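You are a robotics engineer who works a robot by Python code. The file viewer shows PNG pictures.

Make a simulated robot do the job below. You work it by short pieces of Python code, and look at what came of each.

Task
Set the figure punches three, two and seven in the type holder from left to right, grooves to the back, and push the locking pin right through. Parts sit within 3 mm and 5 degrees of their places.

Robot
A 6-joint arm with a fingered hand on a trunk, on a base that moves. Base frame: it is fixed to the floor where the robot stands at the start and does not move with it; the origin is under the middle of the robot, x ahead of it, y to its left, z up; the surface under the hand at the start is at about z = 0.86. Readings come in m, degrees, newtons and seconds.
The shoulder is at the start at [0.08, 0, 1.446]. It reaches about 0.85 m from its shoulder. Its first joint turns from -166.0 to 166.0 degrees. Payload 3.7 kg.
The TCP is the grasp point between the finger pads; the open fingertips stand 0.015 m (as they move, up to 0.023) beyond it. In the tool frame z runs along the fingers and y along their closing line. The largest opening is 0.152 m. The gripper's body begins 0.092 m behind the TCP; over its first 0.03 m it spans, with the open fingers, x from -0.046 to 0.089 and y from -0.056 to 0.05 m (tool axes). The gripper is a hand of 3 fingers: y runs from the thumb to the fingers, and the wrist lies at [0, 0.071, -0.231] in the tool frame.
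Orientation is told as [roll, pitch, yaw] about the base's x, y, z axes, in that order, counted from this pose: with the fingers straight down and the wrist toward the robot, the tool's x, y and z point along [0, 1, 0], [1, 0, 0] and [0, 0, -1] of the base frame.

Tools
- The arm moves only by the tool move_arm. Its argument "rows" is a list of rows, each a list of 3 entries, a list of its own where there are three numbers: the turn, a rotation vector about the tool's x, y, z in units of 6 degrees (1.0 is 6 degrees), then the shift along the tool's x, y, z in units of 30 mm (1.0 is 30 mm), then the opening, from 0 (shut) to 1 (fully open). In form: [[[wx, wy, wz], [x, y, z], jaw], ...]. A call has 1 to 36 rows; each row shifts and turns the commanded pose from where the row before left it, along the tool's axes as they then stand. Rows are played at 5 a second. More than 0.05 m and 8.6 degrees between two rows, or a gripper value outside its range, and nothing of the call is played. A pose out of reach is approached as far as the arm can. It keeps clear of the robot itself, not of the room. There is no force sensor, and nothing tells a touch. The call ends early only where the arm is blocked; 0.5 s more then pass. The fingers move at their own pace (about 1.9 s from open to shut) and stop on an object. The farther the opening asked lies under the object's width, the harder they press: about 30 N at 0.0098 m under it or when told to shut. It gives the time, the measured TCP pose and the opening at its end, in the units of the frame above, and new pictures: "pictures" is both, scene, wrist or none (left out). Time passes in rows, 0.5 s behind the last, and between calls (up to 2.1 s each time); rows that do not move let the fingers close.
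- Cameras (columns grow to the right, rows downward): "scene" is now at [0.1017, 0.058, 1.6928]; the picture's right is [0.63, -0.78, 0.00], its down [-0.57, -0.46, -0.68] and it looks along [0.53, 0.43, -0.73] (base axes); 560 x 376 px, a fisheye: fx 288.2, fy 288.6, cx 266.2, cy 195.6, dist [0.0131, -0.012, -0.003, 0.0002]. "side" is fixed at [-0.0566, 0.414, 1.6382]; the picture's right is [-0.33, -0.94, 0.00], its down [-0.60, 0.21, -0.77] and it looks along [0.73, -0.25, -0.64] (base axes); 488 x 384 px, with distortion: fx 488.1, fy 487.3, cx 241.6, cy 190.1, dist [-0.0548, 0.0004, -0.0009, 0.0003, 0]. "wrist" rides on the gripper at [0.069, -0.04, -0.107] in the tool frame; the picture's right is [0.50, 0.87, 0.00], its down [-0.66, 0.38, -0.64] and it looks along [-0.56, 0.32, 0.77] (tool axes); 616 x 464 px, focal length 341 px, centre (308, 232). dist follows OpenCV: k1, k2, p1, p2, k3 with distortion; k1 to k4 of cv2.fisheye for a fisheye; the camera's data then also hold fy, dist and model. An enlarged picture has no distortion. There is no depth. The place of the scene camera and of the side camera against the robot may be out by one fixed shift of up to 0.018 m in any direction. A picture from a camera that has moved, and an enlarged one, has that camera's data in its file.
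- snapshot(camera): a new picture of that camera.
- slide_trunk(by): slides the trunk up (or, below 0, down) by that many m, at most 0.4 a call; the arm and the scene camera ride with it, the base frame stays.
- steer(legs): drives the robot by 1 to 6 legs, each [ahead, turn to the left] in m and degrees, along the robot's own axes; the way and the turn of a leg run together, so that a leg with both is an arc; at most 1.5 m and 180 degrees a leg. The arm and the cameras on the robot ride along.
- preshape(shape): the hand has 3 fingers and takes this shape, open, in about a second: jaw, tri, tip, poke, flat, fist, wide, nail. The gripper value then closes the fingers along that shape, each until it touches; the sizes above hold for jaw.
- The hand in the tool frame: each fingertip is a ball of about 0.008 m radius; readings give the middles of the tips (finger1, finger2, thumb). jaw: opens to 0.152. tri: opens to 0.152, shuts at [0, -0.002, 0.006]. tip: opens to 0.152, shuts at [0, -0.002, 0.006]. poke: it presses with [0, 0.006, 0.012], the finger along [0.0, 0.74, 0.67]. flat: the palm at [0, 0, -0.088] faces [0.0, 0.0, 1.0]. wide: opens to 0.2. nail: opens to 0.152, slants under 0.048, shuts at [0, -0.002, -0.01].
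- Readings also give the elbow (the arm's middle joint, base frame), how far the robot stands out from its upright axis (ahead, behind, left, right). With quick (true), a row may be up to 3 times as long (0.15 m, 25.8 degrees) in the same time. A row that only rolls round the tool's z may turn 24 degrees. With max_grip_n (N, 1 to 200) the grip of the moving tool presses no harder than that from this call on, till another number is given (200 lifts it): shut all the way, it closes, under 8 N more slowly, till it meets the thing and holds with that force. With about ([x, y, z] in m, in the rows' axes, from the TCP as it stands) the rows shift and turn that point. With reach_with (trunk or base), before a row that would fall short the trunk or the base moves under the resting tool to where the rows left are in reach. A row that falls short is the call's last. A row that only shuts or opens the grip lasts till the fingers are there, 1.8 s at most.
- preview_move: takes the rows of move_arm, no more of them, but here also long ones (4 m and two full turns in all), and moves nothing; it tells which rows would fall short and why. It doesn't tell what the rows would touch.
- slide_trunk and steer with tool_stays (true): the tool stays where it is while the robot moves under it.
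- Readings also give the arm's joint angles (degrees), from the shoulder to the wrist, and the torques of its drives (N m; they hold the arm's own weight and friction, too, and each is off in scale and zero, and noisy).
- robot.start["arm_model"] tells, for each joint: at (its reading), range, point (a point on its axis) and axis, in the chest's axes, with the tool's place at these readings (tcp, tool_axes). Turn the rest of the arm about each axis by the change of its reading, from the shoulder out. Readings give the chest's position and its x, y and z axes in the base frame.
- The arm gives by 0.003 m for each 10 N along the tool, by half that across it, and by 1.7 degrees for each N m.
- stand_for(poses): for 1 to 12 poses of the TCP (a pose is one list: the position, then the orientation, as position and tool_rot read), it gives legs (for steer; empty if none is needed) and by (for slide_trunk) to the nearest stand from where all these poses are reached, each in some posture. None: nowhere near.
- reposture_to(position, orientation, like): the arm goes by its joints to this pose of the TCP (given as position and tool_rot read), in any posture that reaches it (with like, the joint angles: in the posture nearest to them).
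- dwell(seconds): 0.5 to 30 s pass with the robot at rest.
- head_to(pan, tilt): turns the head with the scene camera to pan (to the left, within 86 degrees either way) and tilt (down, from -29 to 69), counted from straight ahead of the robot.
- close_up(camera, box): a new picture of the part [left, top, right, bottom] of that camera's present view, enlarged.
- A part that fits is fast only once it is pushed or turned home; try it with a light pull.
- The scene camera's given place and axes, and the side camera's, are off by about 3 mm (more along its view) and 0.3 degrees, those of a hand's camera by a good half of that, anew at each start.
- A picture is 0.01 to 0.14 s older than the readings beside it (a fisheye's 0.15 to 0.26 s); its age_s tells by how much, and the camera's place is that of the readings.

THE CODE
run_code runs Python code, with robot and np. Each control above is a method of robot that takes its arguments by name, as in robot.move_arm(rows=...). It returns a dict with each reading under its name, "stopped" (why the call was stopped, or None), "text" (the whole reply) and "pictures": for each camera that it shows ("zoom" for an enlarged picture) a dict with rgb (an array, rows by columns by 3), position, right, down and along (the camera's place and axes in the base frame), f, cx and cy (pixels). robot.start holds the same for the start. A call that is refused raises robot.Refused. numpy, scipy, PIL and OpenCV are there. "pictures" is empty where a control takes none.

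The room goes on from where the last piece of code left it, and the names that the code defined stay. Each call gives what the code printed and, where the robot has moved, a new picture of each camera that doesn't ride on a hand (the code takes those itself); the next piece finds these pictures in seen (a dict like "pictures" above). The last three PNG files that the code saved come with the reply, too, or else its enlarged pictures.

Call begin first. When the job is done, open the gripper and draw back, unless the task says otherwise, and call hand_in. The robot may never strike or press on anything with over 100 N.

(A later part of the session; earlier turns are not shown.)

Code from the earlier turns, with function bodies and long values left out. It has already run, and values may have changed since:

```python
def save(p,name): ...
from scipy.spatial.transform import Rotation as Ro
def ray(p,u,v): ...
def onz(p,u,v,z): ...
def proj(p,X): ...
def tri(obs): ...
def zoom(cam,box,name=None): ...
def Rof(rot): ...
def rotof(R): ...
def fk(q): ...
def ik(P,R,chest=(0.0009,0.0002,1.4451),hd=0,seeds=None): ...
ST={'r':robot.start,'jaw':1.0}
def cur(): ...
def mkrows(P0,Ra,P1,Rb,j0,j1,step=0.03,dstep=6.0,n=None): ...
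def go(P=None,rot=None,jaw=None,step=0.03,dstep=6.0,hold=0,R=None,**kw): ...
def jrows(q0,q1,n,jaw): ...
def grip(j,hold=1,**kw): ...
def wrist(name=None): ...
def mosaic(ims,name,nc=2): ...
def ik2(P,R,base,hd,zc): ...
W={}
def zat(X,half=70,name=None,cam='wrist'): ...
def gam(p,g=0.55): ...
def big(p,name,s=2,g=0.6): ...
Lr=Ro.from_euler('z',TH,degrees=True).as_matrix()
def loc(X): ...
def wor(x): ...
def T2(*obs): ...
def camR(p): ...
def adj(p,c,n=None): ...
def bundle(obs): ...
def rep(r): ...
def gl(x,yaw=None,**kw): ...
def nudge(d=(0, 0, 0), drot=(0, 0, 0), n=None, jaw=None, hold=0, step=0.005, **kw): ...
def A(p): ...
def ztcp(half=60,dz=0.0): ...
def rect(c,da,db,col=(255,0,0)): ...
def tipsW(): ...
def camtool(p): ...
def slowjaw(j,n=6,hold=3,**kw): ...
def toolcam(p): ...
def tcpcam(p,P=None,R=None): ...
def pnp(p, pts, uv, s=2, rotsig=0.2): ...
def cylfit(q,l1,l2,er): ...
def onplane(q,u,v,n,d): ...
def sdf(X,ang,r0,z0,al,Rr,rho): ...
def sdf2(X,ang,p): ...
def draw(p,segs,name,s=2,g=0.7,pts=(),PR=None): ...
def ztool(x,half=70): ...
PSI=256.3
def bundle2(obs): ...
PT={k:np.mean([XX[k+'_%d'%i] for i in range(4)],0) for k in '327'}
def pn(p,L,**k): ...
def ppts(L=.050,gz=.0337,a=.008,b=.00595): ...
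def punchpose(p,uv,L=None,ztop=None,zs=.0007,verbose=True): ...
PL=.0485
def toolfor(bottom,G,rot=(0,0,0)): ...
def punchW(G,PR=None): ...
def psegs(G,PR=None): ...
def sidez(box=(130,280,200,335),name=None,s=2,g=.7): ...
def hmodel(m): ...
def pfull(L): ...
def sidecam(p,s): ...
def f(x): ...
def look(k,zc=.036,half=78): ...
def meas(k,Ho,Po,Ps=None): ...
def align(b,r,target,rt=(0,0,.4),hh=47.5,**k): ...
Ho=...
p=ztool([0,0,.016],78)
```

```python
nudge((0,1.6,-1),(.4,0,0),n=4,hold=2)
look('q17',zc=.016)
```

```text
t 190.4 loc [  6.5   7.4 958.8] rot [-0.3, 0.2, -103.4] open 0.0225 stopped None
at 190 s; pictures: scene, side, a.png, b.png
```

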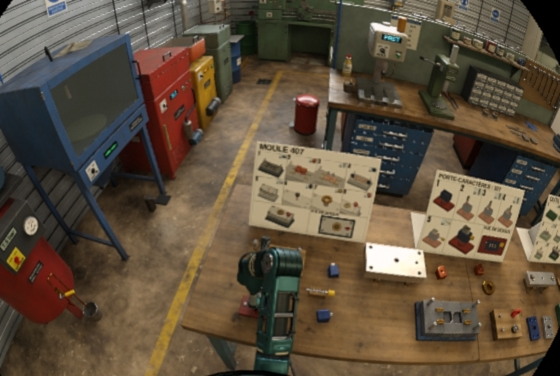

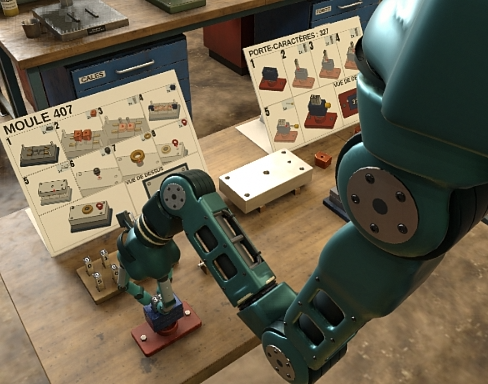

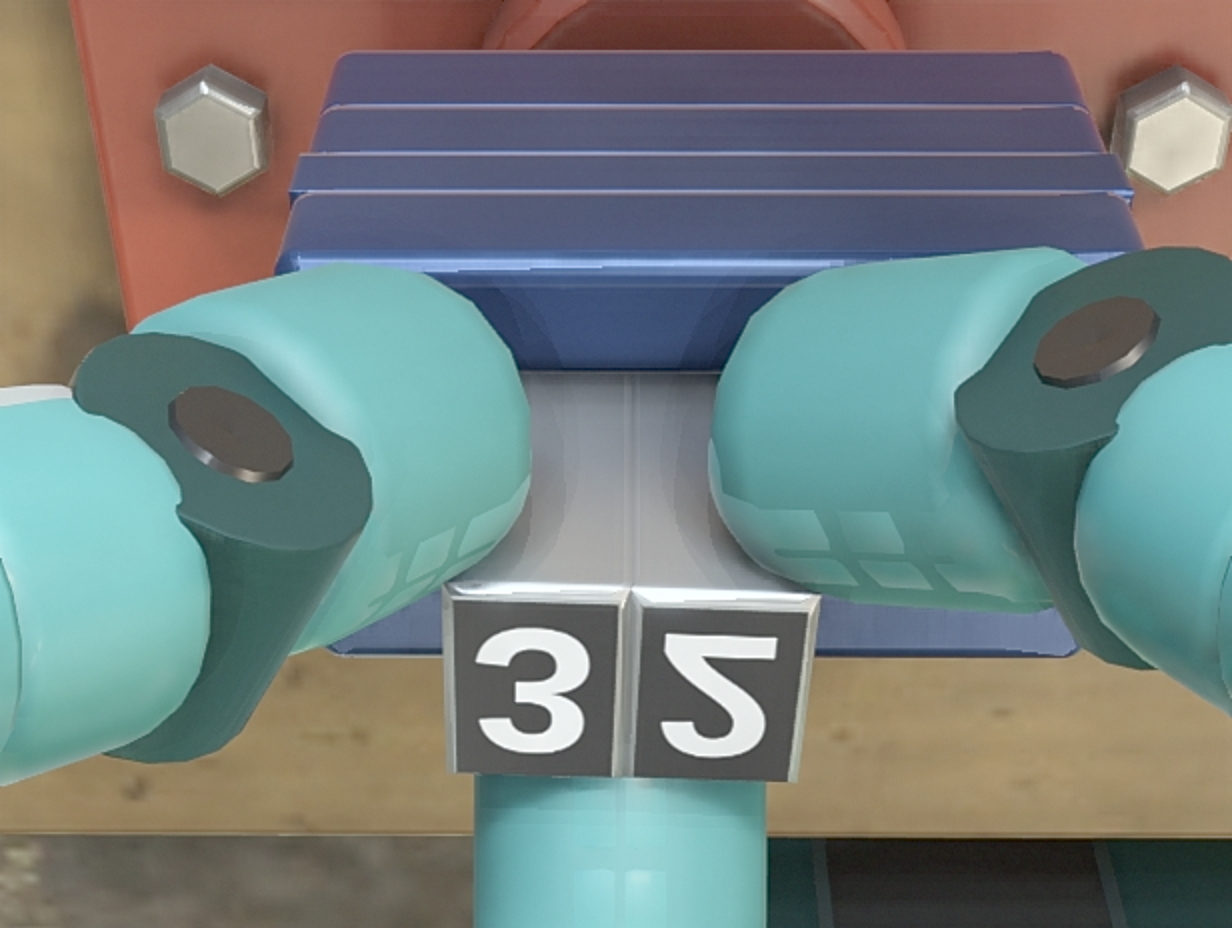

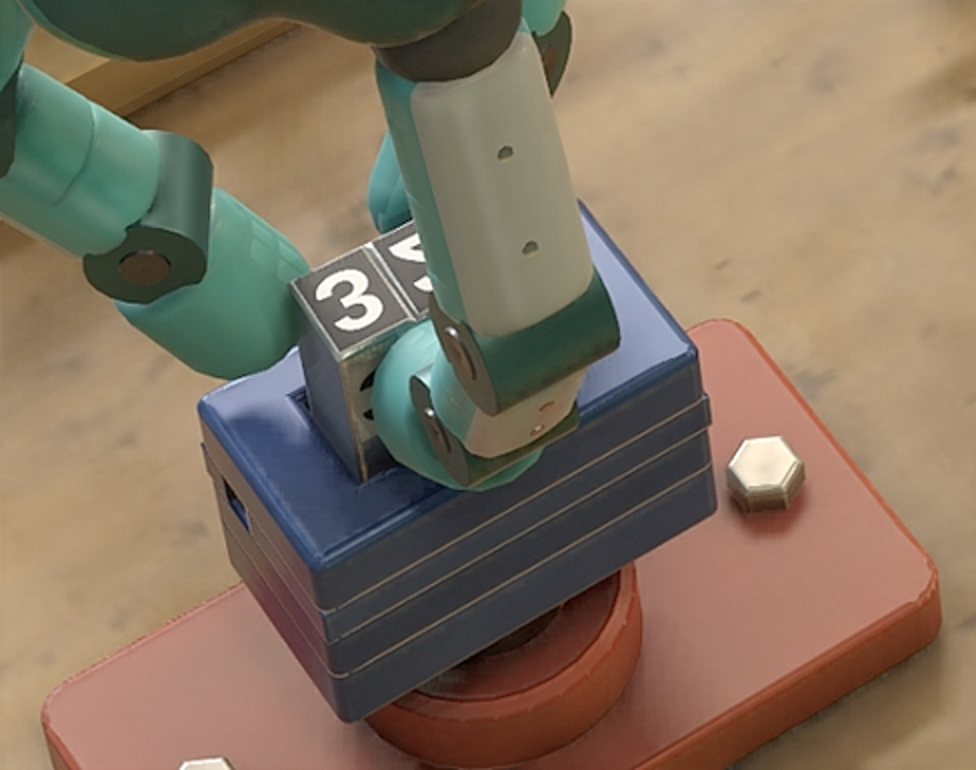

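```python
nudge((-.3,.6,0),(.2,0,1.2),n=3,hold=1)
nudge((0,0,-2),n=3,hold=2)
p=ztool([0,0,.016],78);draw(p,[],'c.png',s=1)
slowjaw(0.13,n=2,hold=1); slowjaw(0.23,n=16,hold=3);slowjaw(0.3,n=3,hold=2)
nudge((0,0,28),step=.005,hold=2)
look('q18')
```

```text
t 191.7 loc [  6.8   8.  957.1] rot [-0.3, 0.3, -102.2] open 0.0227 stopped None
t 193.2 loc [  6.8   7.7 958.4] rot [-0.2, 0.3, -102.2] open 0.0231 stopped None
t 194.3 loc [  6.7   7.6 958.4] rot [-0.2, 0.3, -102.2] open 0.0232 stopped None
tips r [15.3 18.5 16.8] z [4.9 4.7 5.8]
t 198.3 loc [  6.6   7.7 958.1] rot [-0.2, 0.3, -102.3] open 0.0344 stopped None
tips r [25.6 25.4 25.9] z [5.9 6.2 5.9]
t 199.9 loc [  6.6   7.7 958.1] rot [-0.3, 0.3, -102.3] open 0.0451 stopped None
tips r [31.  30.2 30.4] z [6.7 6.  5.5]
t 201.6 loc [  6.3   7.1 985.3] rot [-0.2, 0.3, -102.3] open 0.0451 stopped None
at 202 s; pictures: scene, side, c.png, a.png, b.png
```

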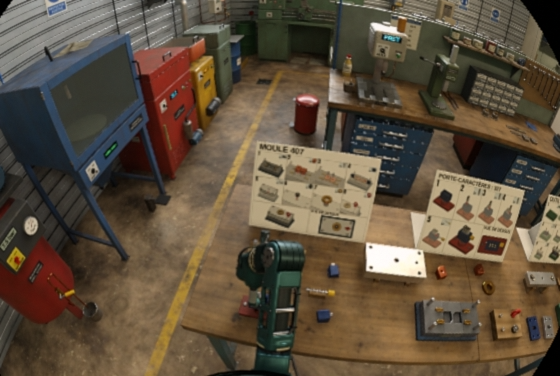

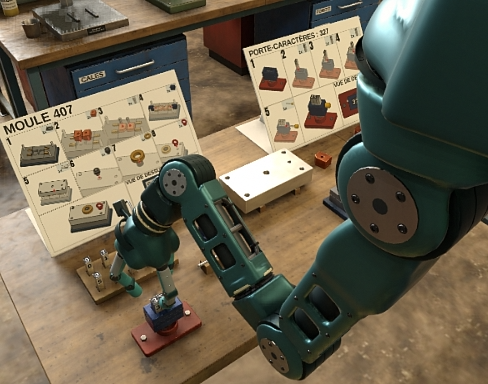

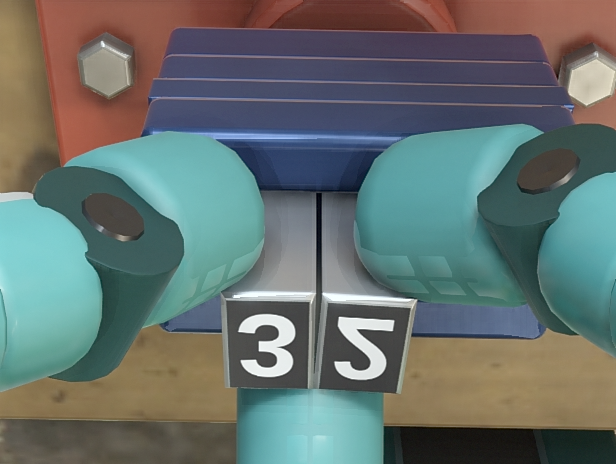

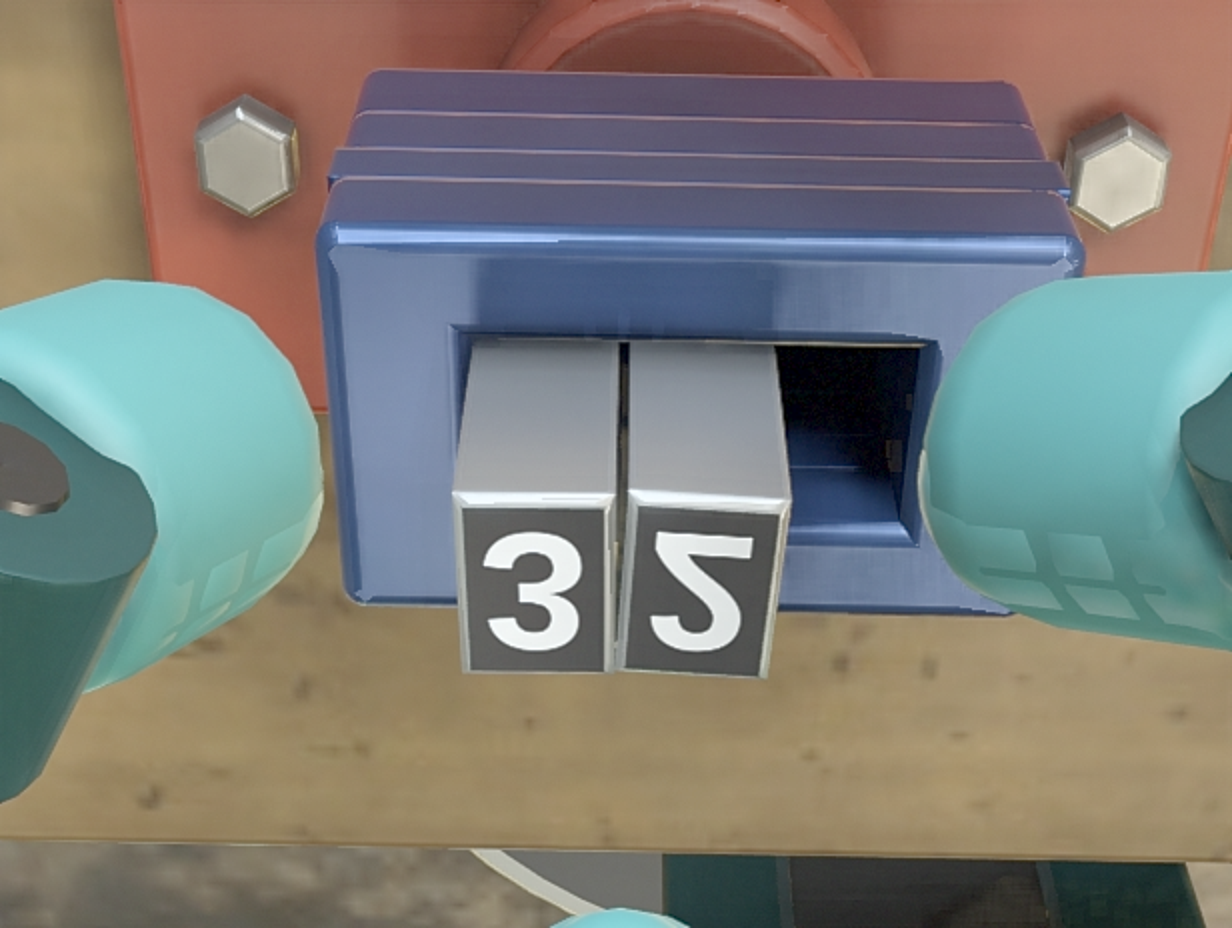

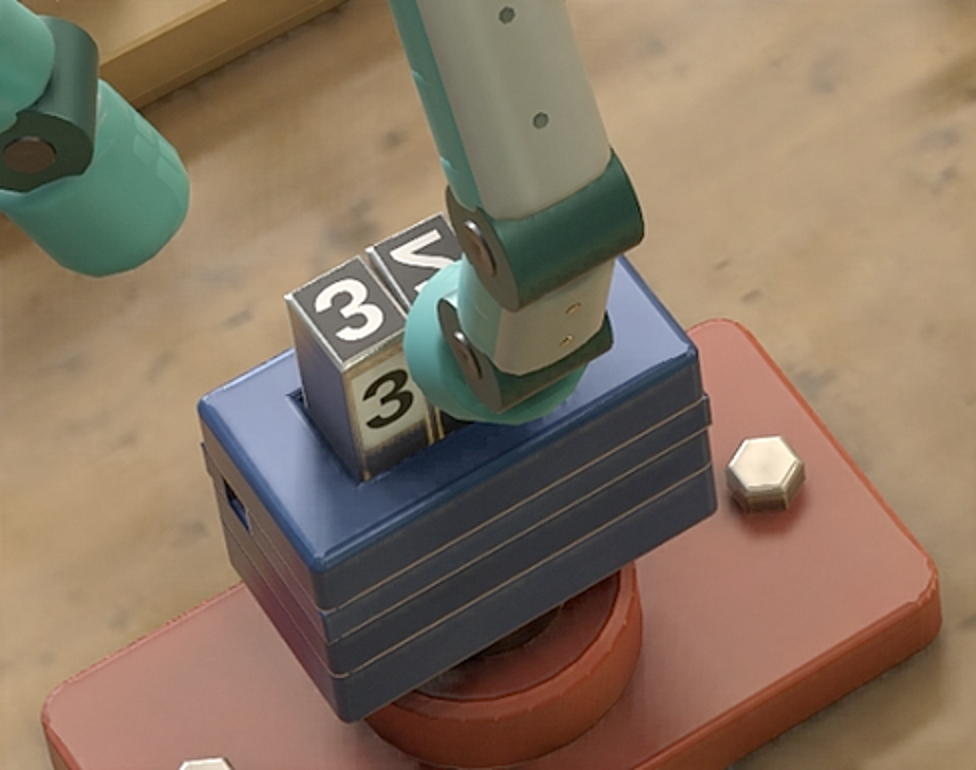

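```python
gl([.08,0,1.0],jaw=.162,step=.025)
gl(PT['7']+[.002,0,.035],step=.02); nudge((0,0,-14),hold=3)
print(np.array(ST['r']['fingertips'])*1000)
p=ztool([0,0,.026],80);W['g30']=p
draw(p,sum([rect(PT[k],.016,.0119) for k in '7'],[]),'a.png')
```

```text
t 202.9 loc [ 80.8  -1.4 999.9] rot [-0.3, 0.3, -103.3] open 0.0263 stopped None
t 204.4 loc [155.8  -4.9 948. ] rot [0.0, -0.1, -103.9] open 0.0247 stopped None
t 205.6 loc [155.5  -4.1 936.7] rot [0.3, 0.0, -103.7] open 0.0247 stopped None
[[ 17.9  10.9   6.2]
 [-17.9  10.3   5.9]
 [ -0.1 -20.1   6.4]]
at 206 s; pictures: scene, side, a.png
```

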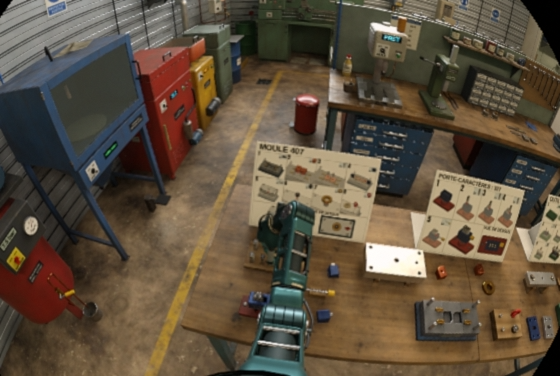

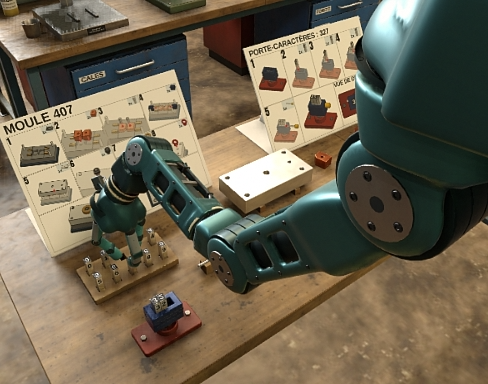

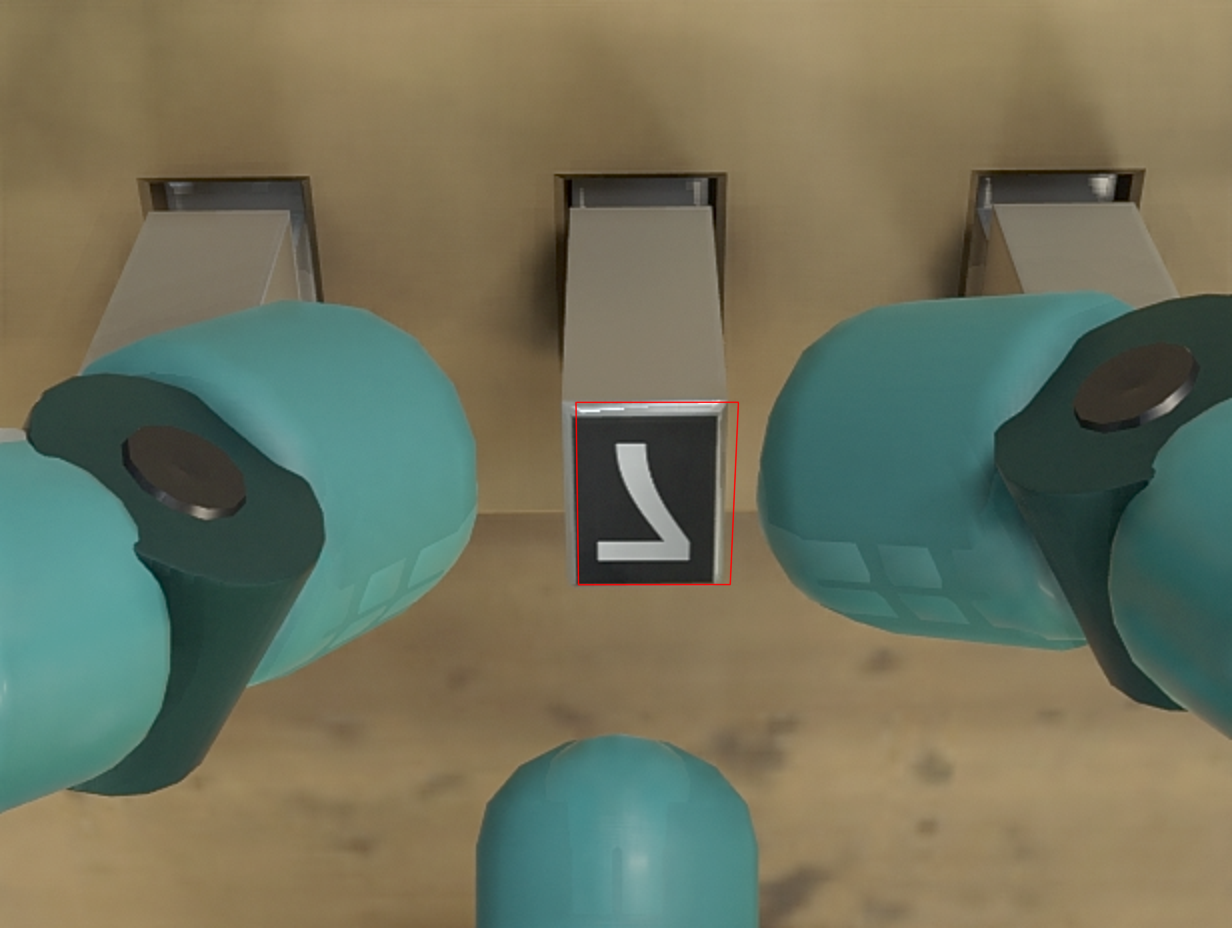

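```python
L=[('7_0',728,399),('7_1',722,584),('7_2',568,585),('7_3',563,401),('k7a',728,171),('k8c',973,170),('k8a',1146,168)]
Pt,Rt=pn(W['g30'],L)
d=(PT['7']+[.0012,0,.008]-loc(Pt))*1000;print(d)
dr=np.degrees(Ro.from_matrix(Lr.T@Rof([0,0,PSI])@Rt.T@Lr).as_rotvec());print(dr)
nudge((d[0]*.7,d[1]*.6,-4),dr,n=2);nudge((0,0,d[2]+4),step=.003,hold=2)
p=ztool([0,0,.016],80);W['g31']=p
draw(p,[],'a.png')
```

```text
pnp tcp [154.6  -5.  935.4] read [155.5  -4.1 936.7] drot [ 0.15 -0.03  0.02] rms px 0.59
[  1.6087  -2.2912 -12.7328]
[ 0.0171  0.3276 -0.0155]
t 206.5 loc [156.1  -7.6 931.1] rot [-0.1, -0.3, -103.9] open 0.0247 stopped None
t 207.5 loc [156.6  -6.2 922.7] rot [-0.2, -0.3, -103.9] open 0.0247 stopped None
at 208 s; pictures: scene, side, a.png
```

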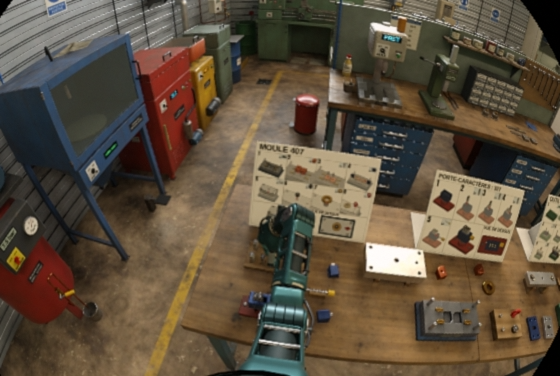

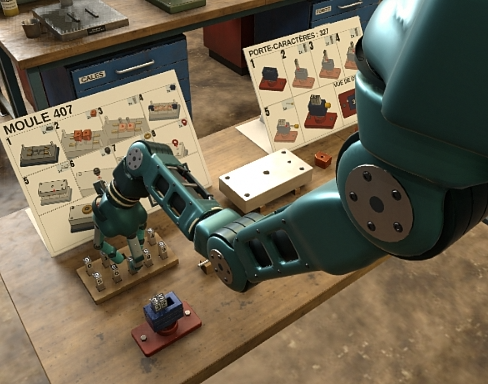

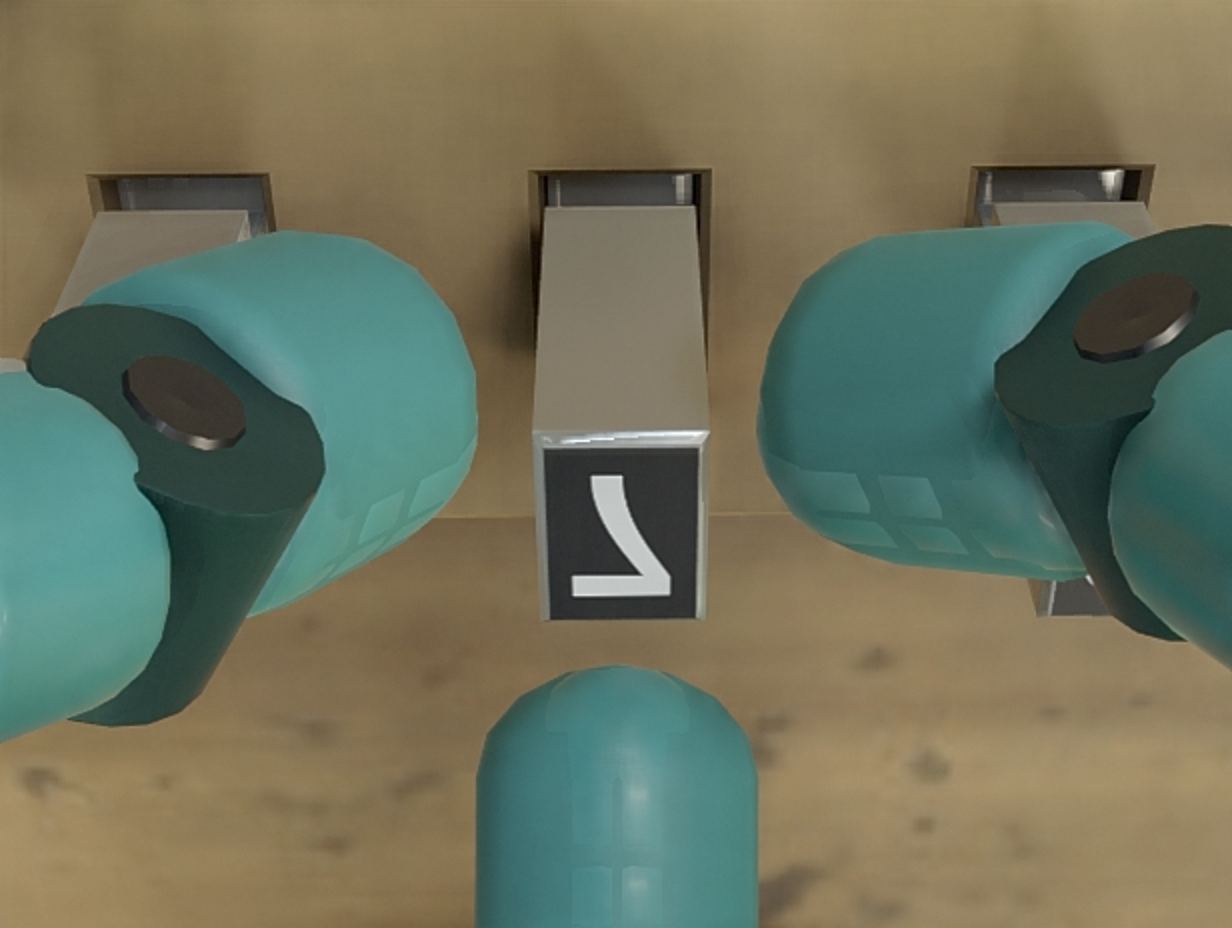

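```python
L=[('7_0',710,429),('7_1',706,619),('7_2',541,620),('7_3',532,431),('k7a',712,167),('k8c',973,166),('k8a',1157,163)]
Pt,Rt=pn(W['g31'],L)
d=(PT['7']+[.0005,0,.001]-loc(Pt))*1000;print(d)
nudge(d,step=.002,hold=1)
nudge((-1.2,0,0),jaw=.135,n=3,hold=6)
print(np.array(ST['r']['fingertips'])*1000)
p=ztool([0,0,.016],80);W['g32']=p
draw(p,[],'a.png')
zoom('side',[108,235,158,285],'b.png')
```

```text
pnp tcp [155.1  -6.7 922.4] read [156.6  -6.2 922.7] drot [ 0.18 -0.17  0.06] rms px 0.72
[ 0.3946 -0.5273 -6.7523]
t 208.6 loc [157.6  -7.7 916.7] rot [-0.2, -0.3, -103.8] open 0.0247 stopped None
t 210.8 loc [156.8  -8.1 917.8] rot [-0.2, -0.3, -103.9] open 0.0189 stopped None
[[ 16.3   8.8   6.2]
 [-16.1   9.2   4.9]
 [  0.3 -18.6   6.4]]
at 211 s; pictures: scene, side, a.png, b.png
```

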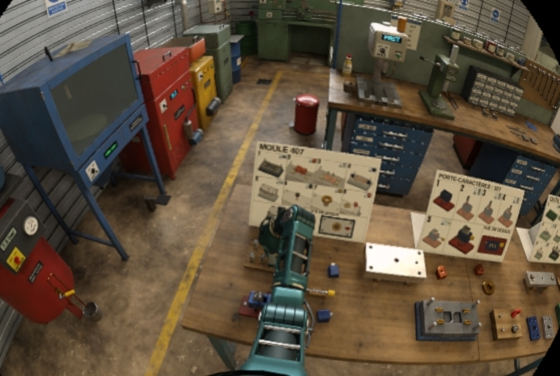

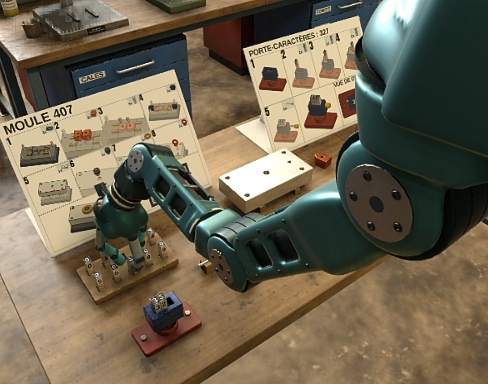

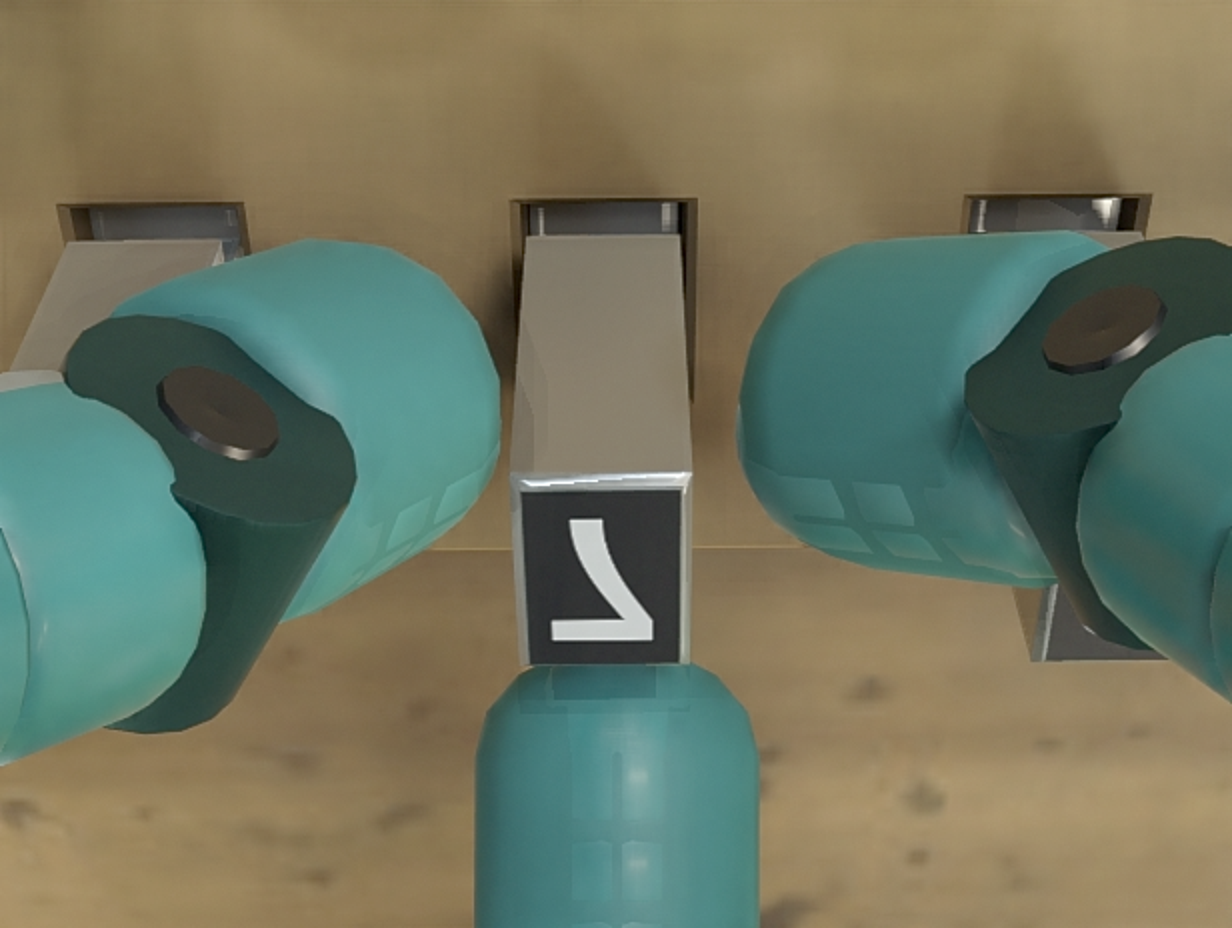

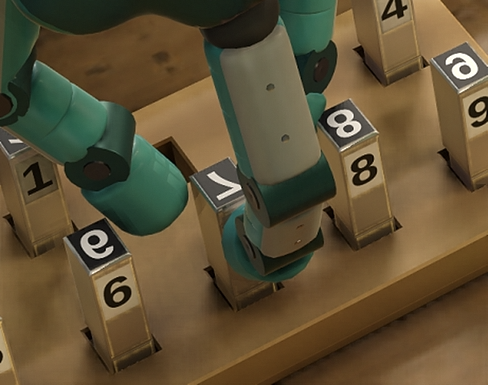

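```python
L=[('7_0',693,471),('7_1',690,663),('7_2',520,664),('7_3',510,473),('k7a',698,197),('k8c',964,195),('k8a',1153,193)]
Pt,Rt=pn(W['g32'],L)
d=(PT['7']+[-.0014,0,.0]-loc(Pt))*1000;d[1]*=.7;print(d)
nudge(d,n=2,hold=1)
slowjaw(0.0,n=8,hold=6,max_grip_n=12)
p=ztool([0,0,.016],80);W['g33']=p; i1=gam(p,.7)
nudge((0,0,8),step=.002,hold=1)
p=ztool([0,0,.016],80);W['g34']=p
print(np.array(ST['r']['fingertips'])*1000)
mosaic([i1,gam(p,.7)],'a.png')
zoom('side',[108,235,158,285],'b.png')
```

```text
pnp tcp [155.3  -8.  917.6] read [156.8  -8.1 917.8] drot [ 0.2  -0.23  0.09] rms px 0.76
[-1.7407  0.5483 -2.9278]
t 211.5 loc [154.6  -7.7 912.8] rot [-0.2, -0.3, -103.9] open 0.0189 stopped None
t 215.0 loc [154.7  -7.7 912.4] rot [-0.2, -0.3, -103.9] open 0.0159 stopped None
tips r [13.5 11.9 13.9] z [4.9 4.5 4.7]
t 216.5 loc [153.4  -8.2 920.9] rot [-0.2, -0.3, -103.9] open 0.016 stopped None
[[ 10.5   7.1   5.6]
 [ -9.7   5.9   4.4]
 [  0.6 -13.9   4.7]]
at 217 s; pictures: scene, side, a.png, b.png
```

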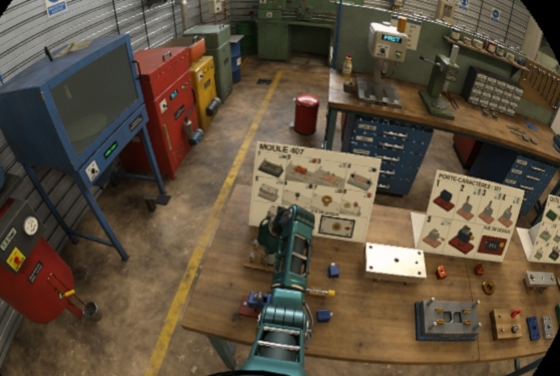

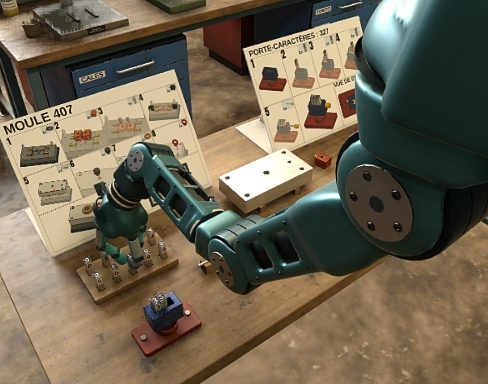

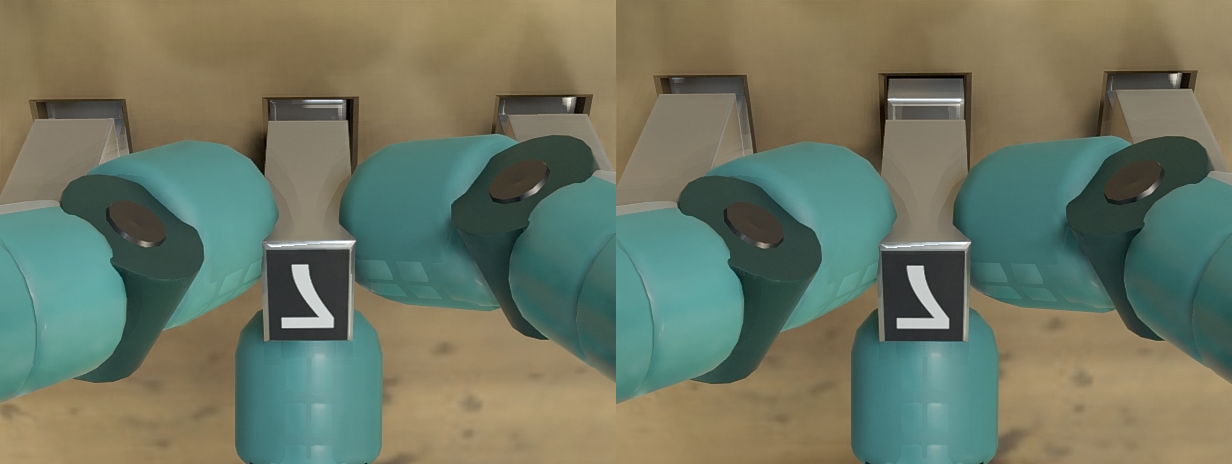

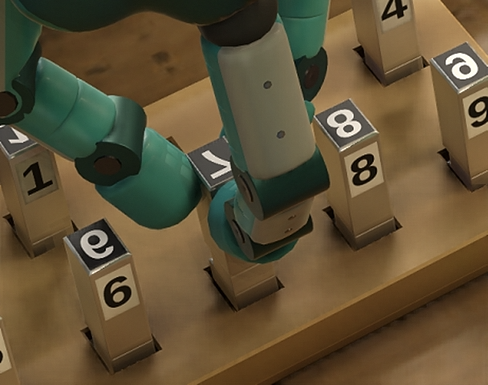

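```python
nudge((0,0,16),step=.003)
nudge((0,0,40),step=.006,hold=2)
print(np.array(ST['r']['fingertips'])*1000)
p=ztool([0,0,.022],52);W['q20']=p
draw(p,[],'a.png')
```

```text
t 218.2 loc [154.7  -6.2 936.8] rot [-0.2, -0.3, -103.9] open 0.0159 stopped None
t 220.5 loc [153.6  -7.4 977.3] rot [-0.2, -0.3, -103.9] open 0.0162 stopped None
[[ 10.5   7.1   5.6]
 [ -9.7   5.9   4.4]
 [  0.6 -13.9   4.7]]
at 221 s; pictures: scene, side, a.png
```

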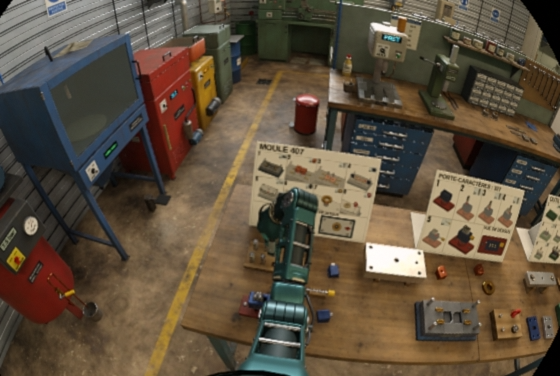

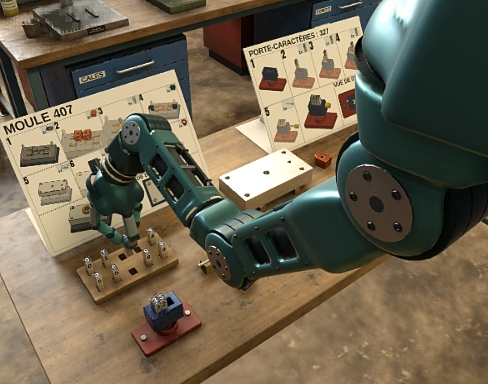

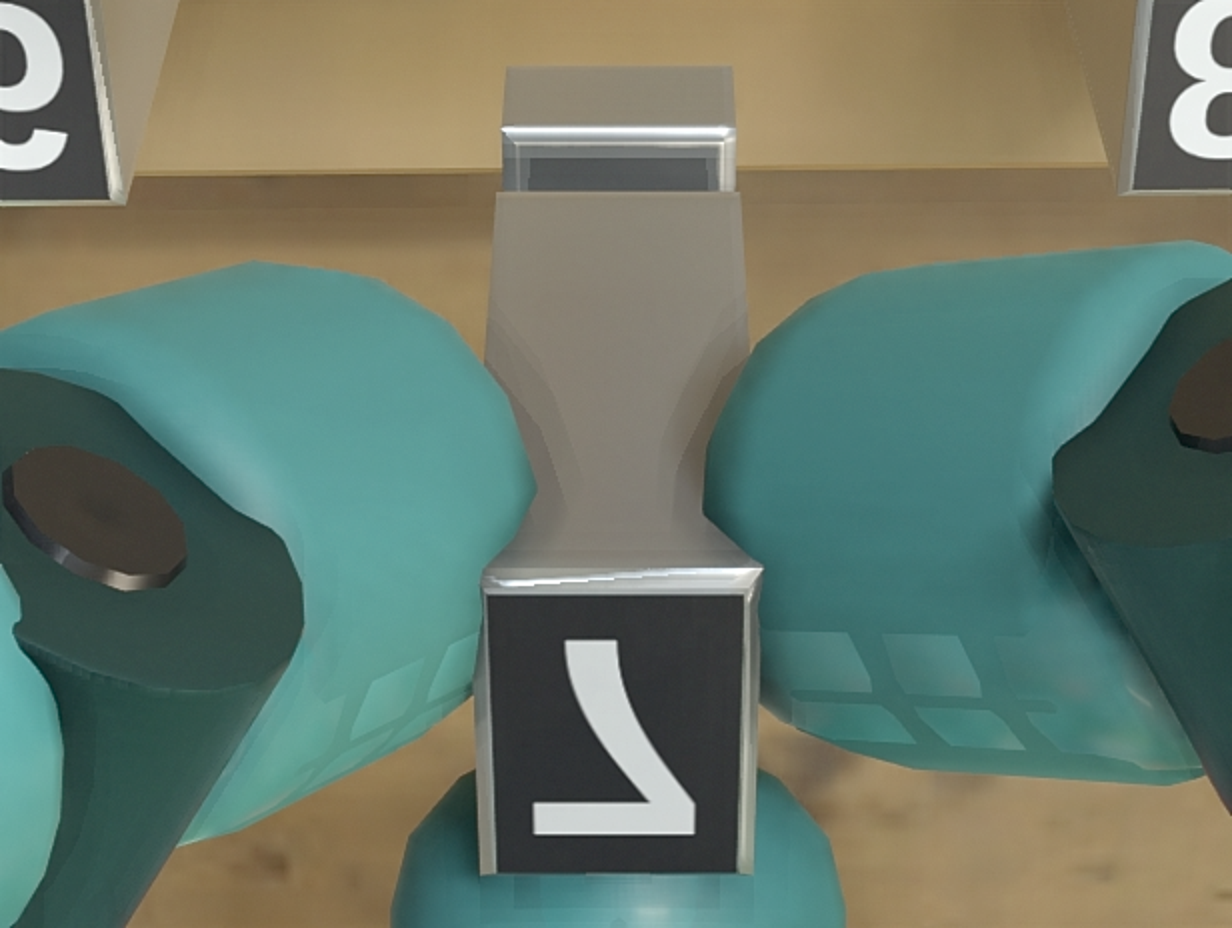

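```python
G=punchpose(W['q20'],[(764,566),(753,874),(480,875),(474,567),(739,191),(497,192),(733,66),(506,67)],L=PL,ztop=-0.003)
nudge((0,0,40),step=.008)
P,R=toolfor([.0008,-.016,.970],G,rot=(0,0,.4)); go(P,R=R,step=.012,hold=1)
punchW(G)
P,R=toolfor([.0008,-.016,.944],G,rot=(0,0,.4)); go(P,R=R,step=.004,hold=2)
punchW(G)
look('q21')
```

```text
top (back,left,up) [ 2.65 -0.16  3.05] rot [-0.06  0.43 -0.06] L 50.0 rms 0.7
t 222.0 loc [ 154.1   -7.9 1019.1] rot [-0.2, -0.3, -103.9] open 0.0164 stopped None
t 225.5 loc [  -1.5  -12.1 1013.1] rot [0.5, 0.1, -103.2] open 0.0157 stopped None
punch bottom [  1.13 -12.36 967.68] rot [-0.22 -0.05  0.44]
t 227.6 loc [ -2.8 -17.6 989.7] rot [0.4, 0.7, -103.3] open 0.0163 stopped None
punch bottom [  0.08 -17.5  944.29] rot [ 0.35 -0.27  0.34]
at 228 s; pictures: scene, side, a.png, b.png
```

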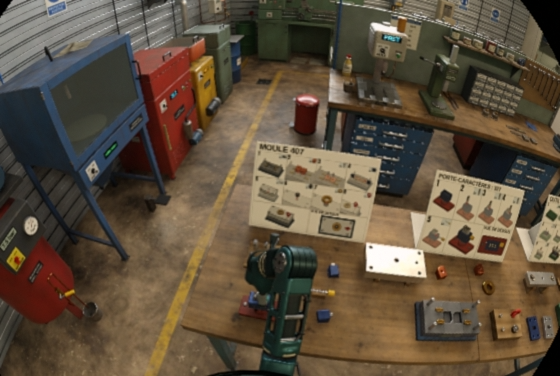

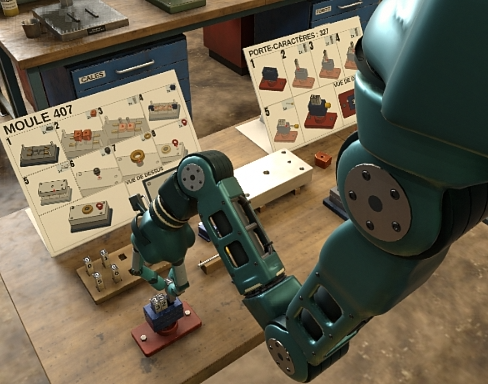

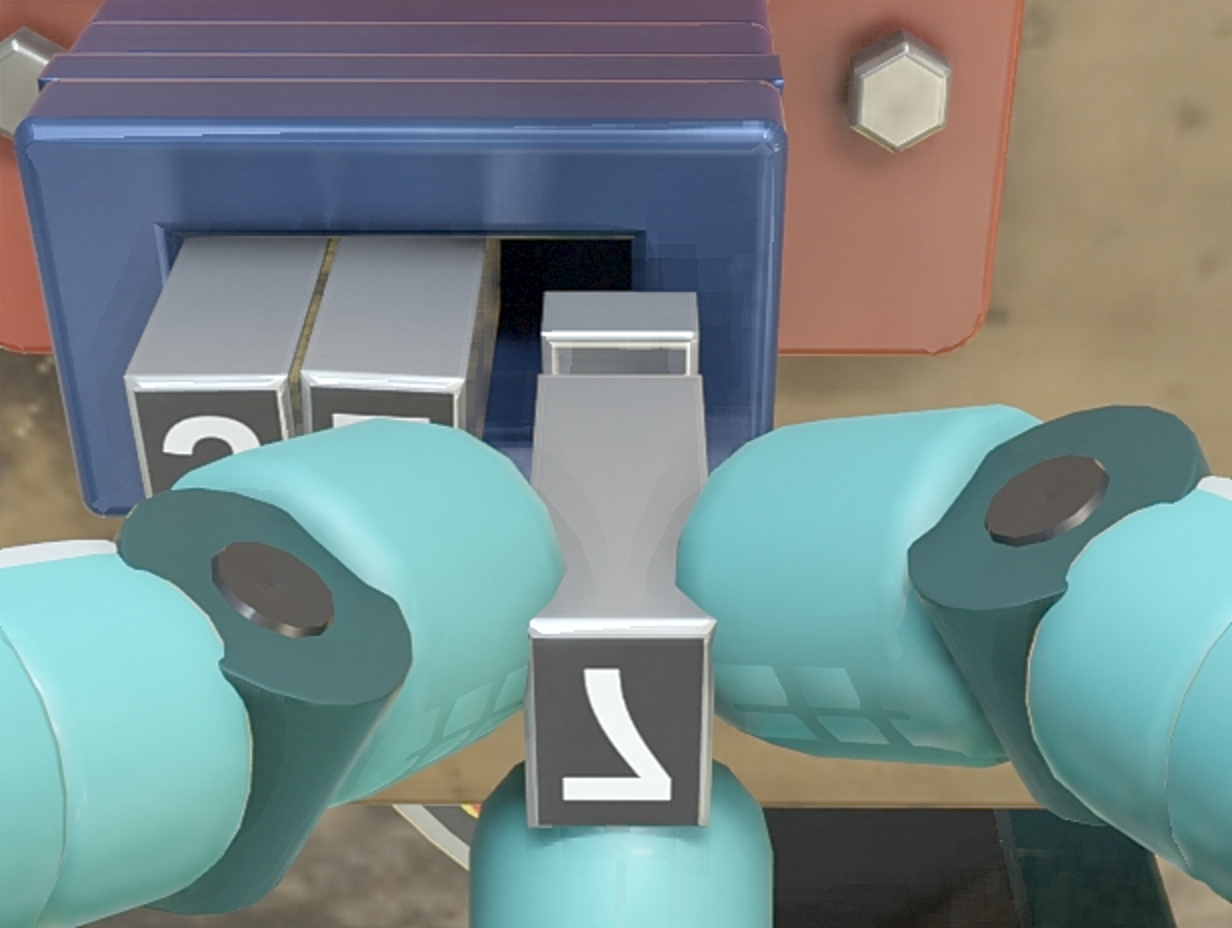

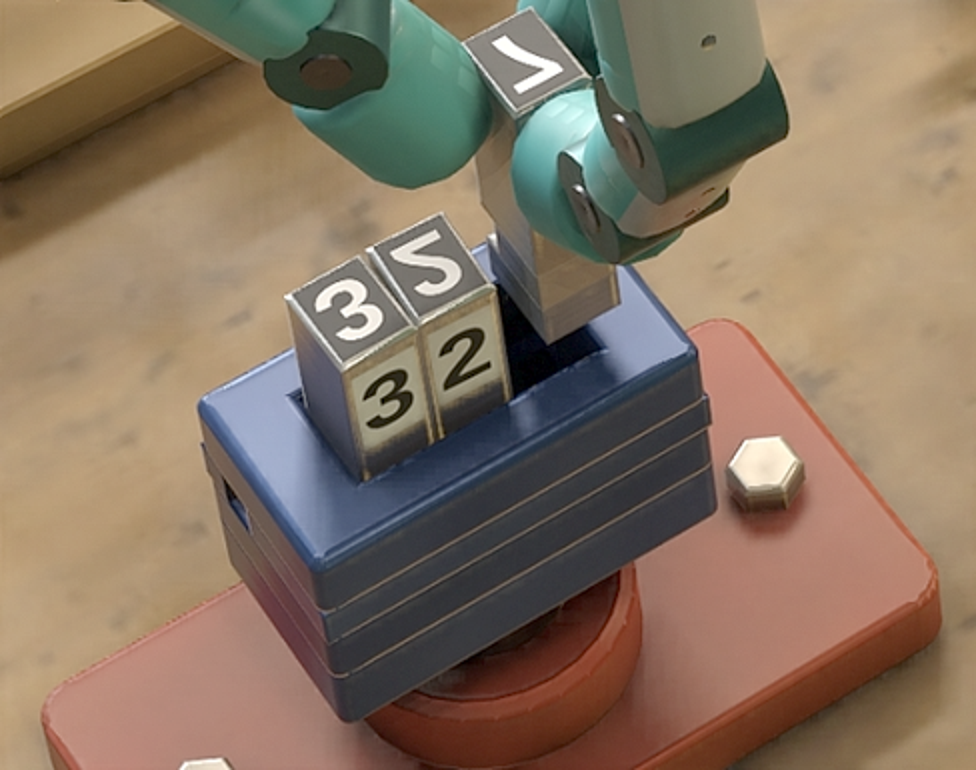

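```python
b,r=meas('q21',dict(T3=(38,80),B3=(52,54),T0=(784,82),B0=(779,55),H3=(153,223),H0=(647,230),I3=(180,238),I0=(634,238)),
 dict(t0=(718,618),t1=(709,826),t2=(527,826),t3=(524,618),g0=(702,375),g3=(538,375),b0=(697,292),b3=(544,292)),
 dict(t3=(461,41),t0=(531,7),t1=(592,81),t2=(516,120),b2=(548,344),b1=(621,303)))
align(b,r,[.7,-12.6,939.5],rt=(.7,0,.2),hh=45.5,n=4,hold=2)
look('q22')
```

```text
tcp [ -2.8 -17.2 989.2] top [ -0.27 -17.32 991.85] bottom [ -0.39 -17.   943.35] rot [0.38 0.15 0.08] rms 1.05
move [ 0.98  4.14 -3.85] [ 0.32 -0.15  0.12]
t 229.3 loc [ -0.3 -14.  985.1] rot [0.4, 0.7, -103.3] open 0.0163 stopped None
at 229 s; pictures: scene, side, a.png, b.png
```

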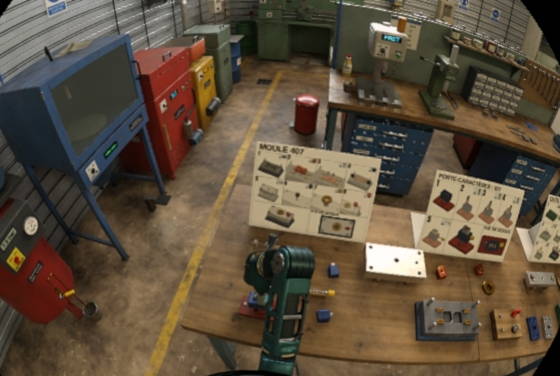

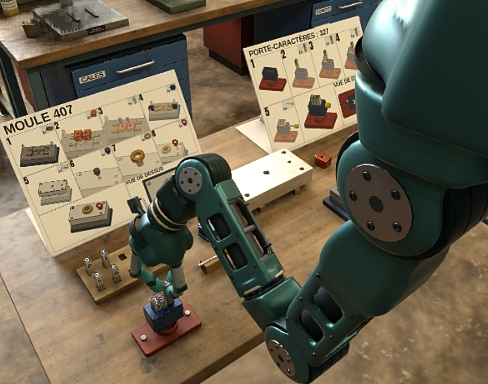

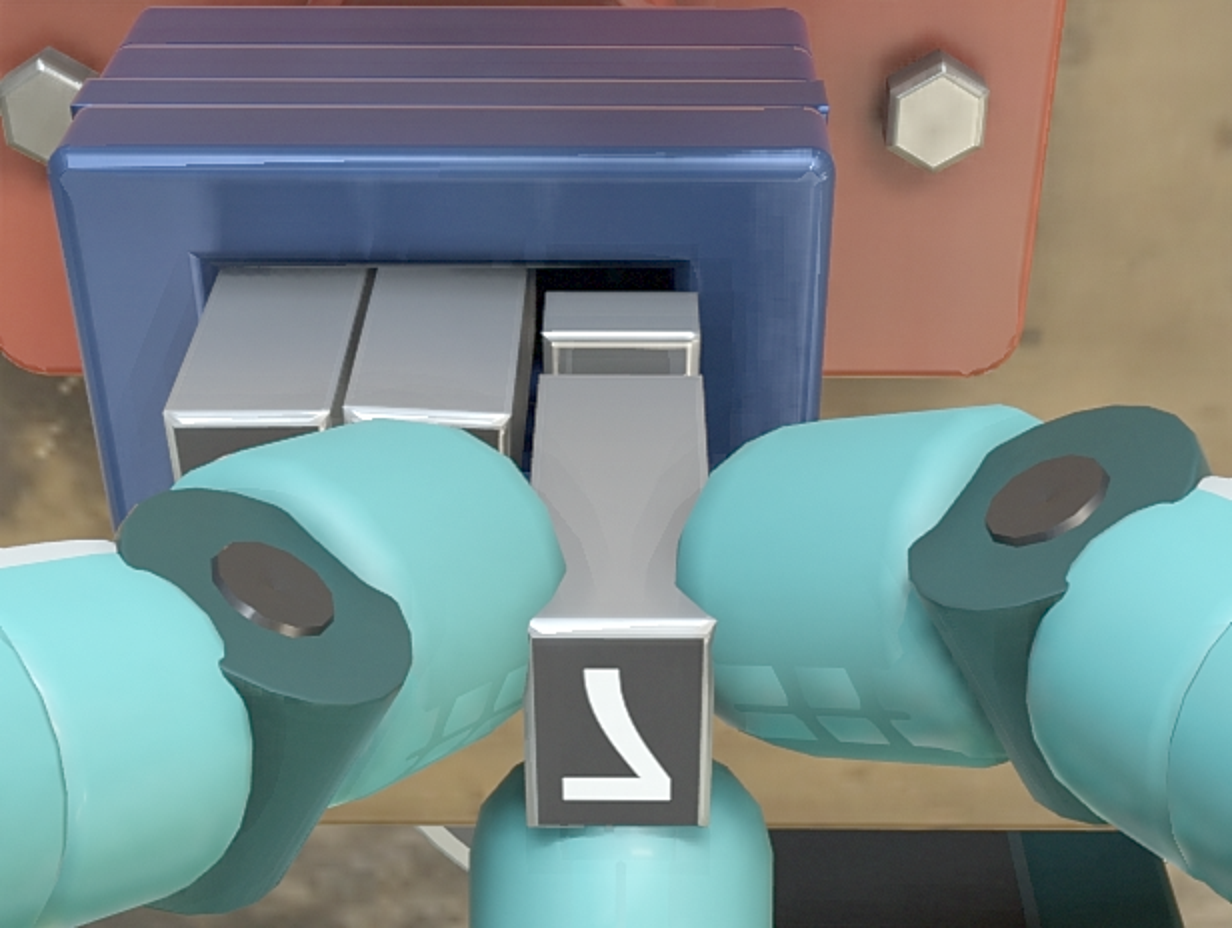

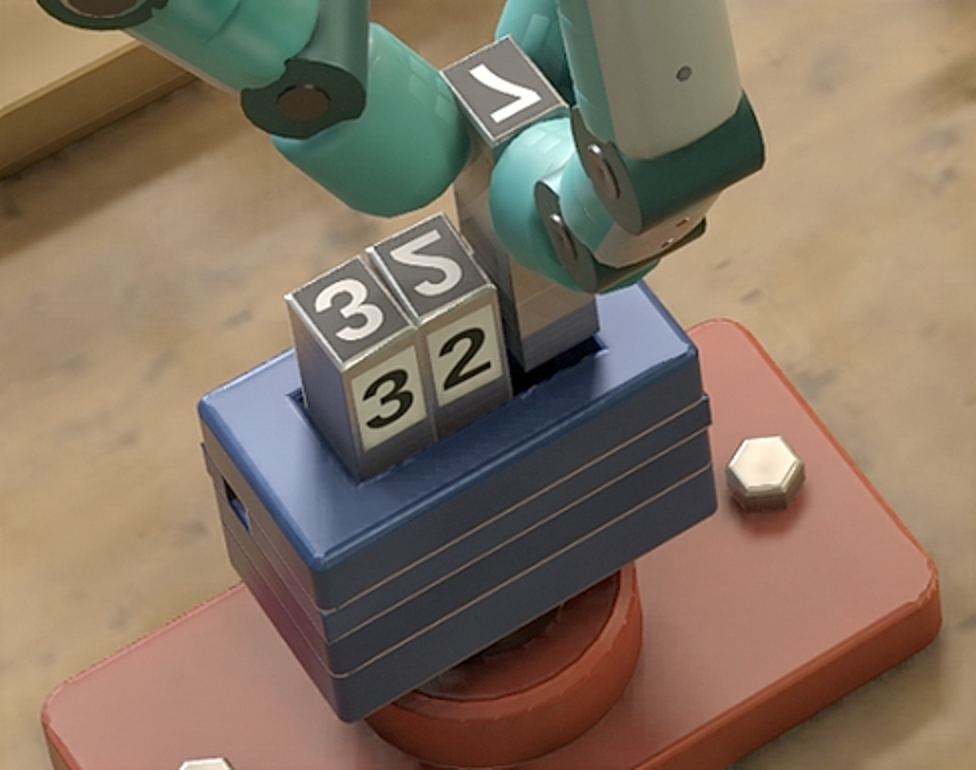

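```python
b,r=meas('q22',dict(T3=(71,107),B3=(84,81),T0=(830,108),B0=(823,80),H3=(189,252),H0=(695,260),I3=(215,268),I0=(677,268)),
 dict(t0=(718,618),t1=(709,826),t2=(527,826),t3=(524,618),g0=(702,375),g3=(539,375),b0=(698,292),b3=(545,292)),
 dict(t3=(439,69),t0=(509,35),t1=(569,108),t2=(493,149),b2=(526,372),b1=(600,331)))
nudge((.55-b[0],-11.4-b[1],938.3-b[2]),n=4,hold=2)
look('q23')
```

```text
tcp [ -2.  -13.6 984.8] top [  0.52 -13.74 987.61] bottom [  0.32 -13.48 939.11] rot [0.31 0.24 0.06] rms 1.07
t 231.0 loc [ -0.6 -11.6 986.2] rot [0.4, 0.7, -103.3] open 0.016 stopped None
at 231 s; pictures: scene, side, a.png, b.png
```

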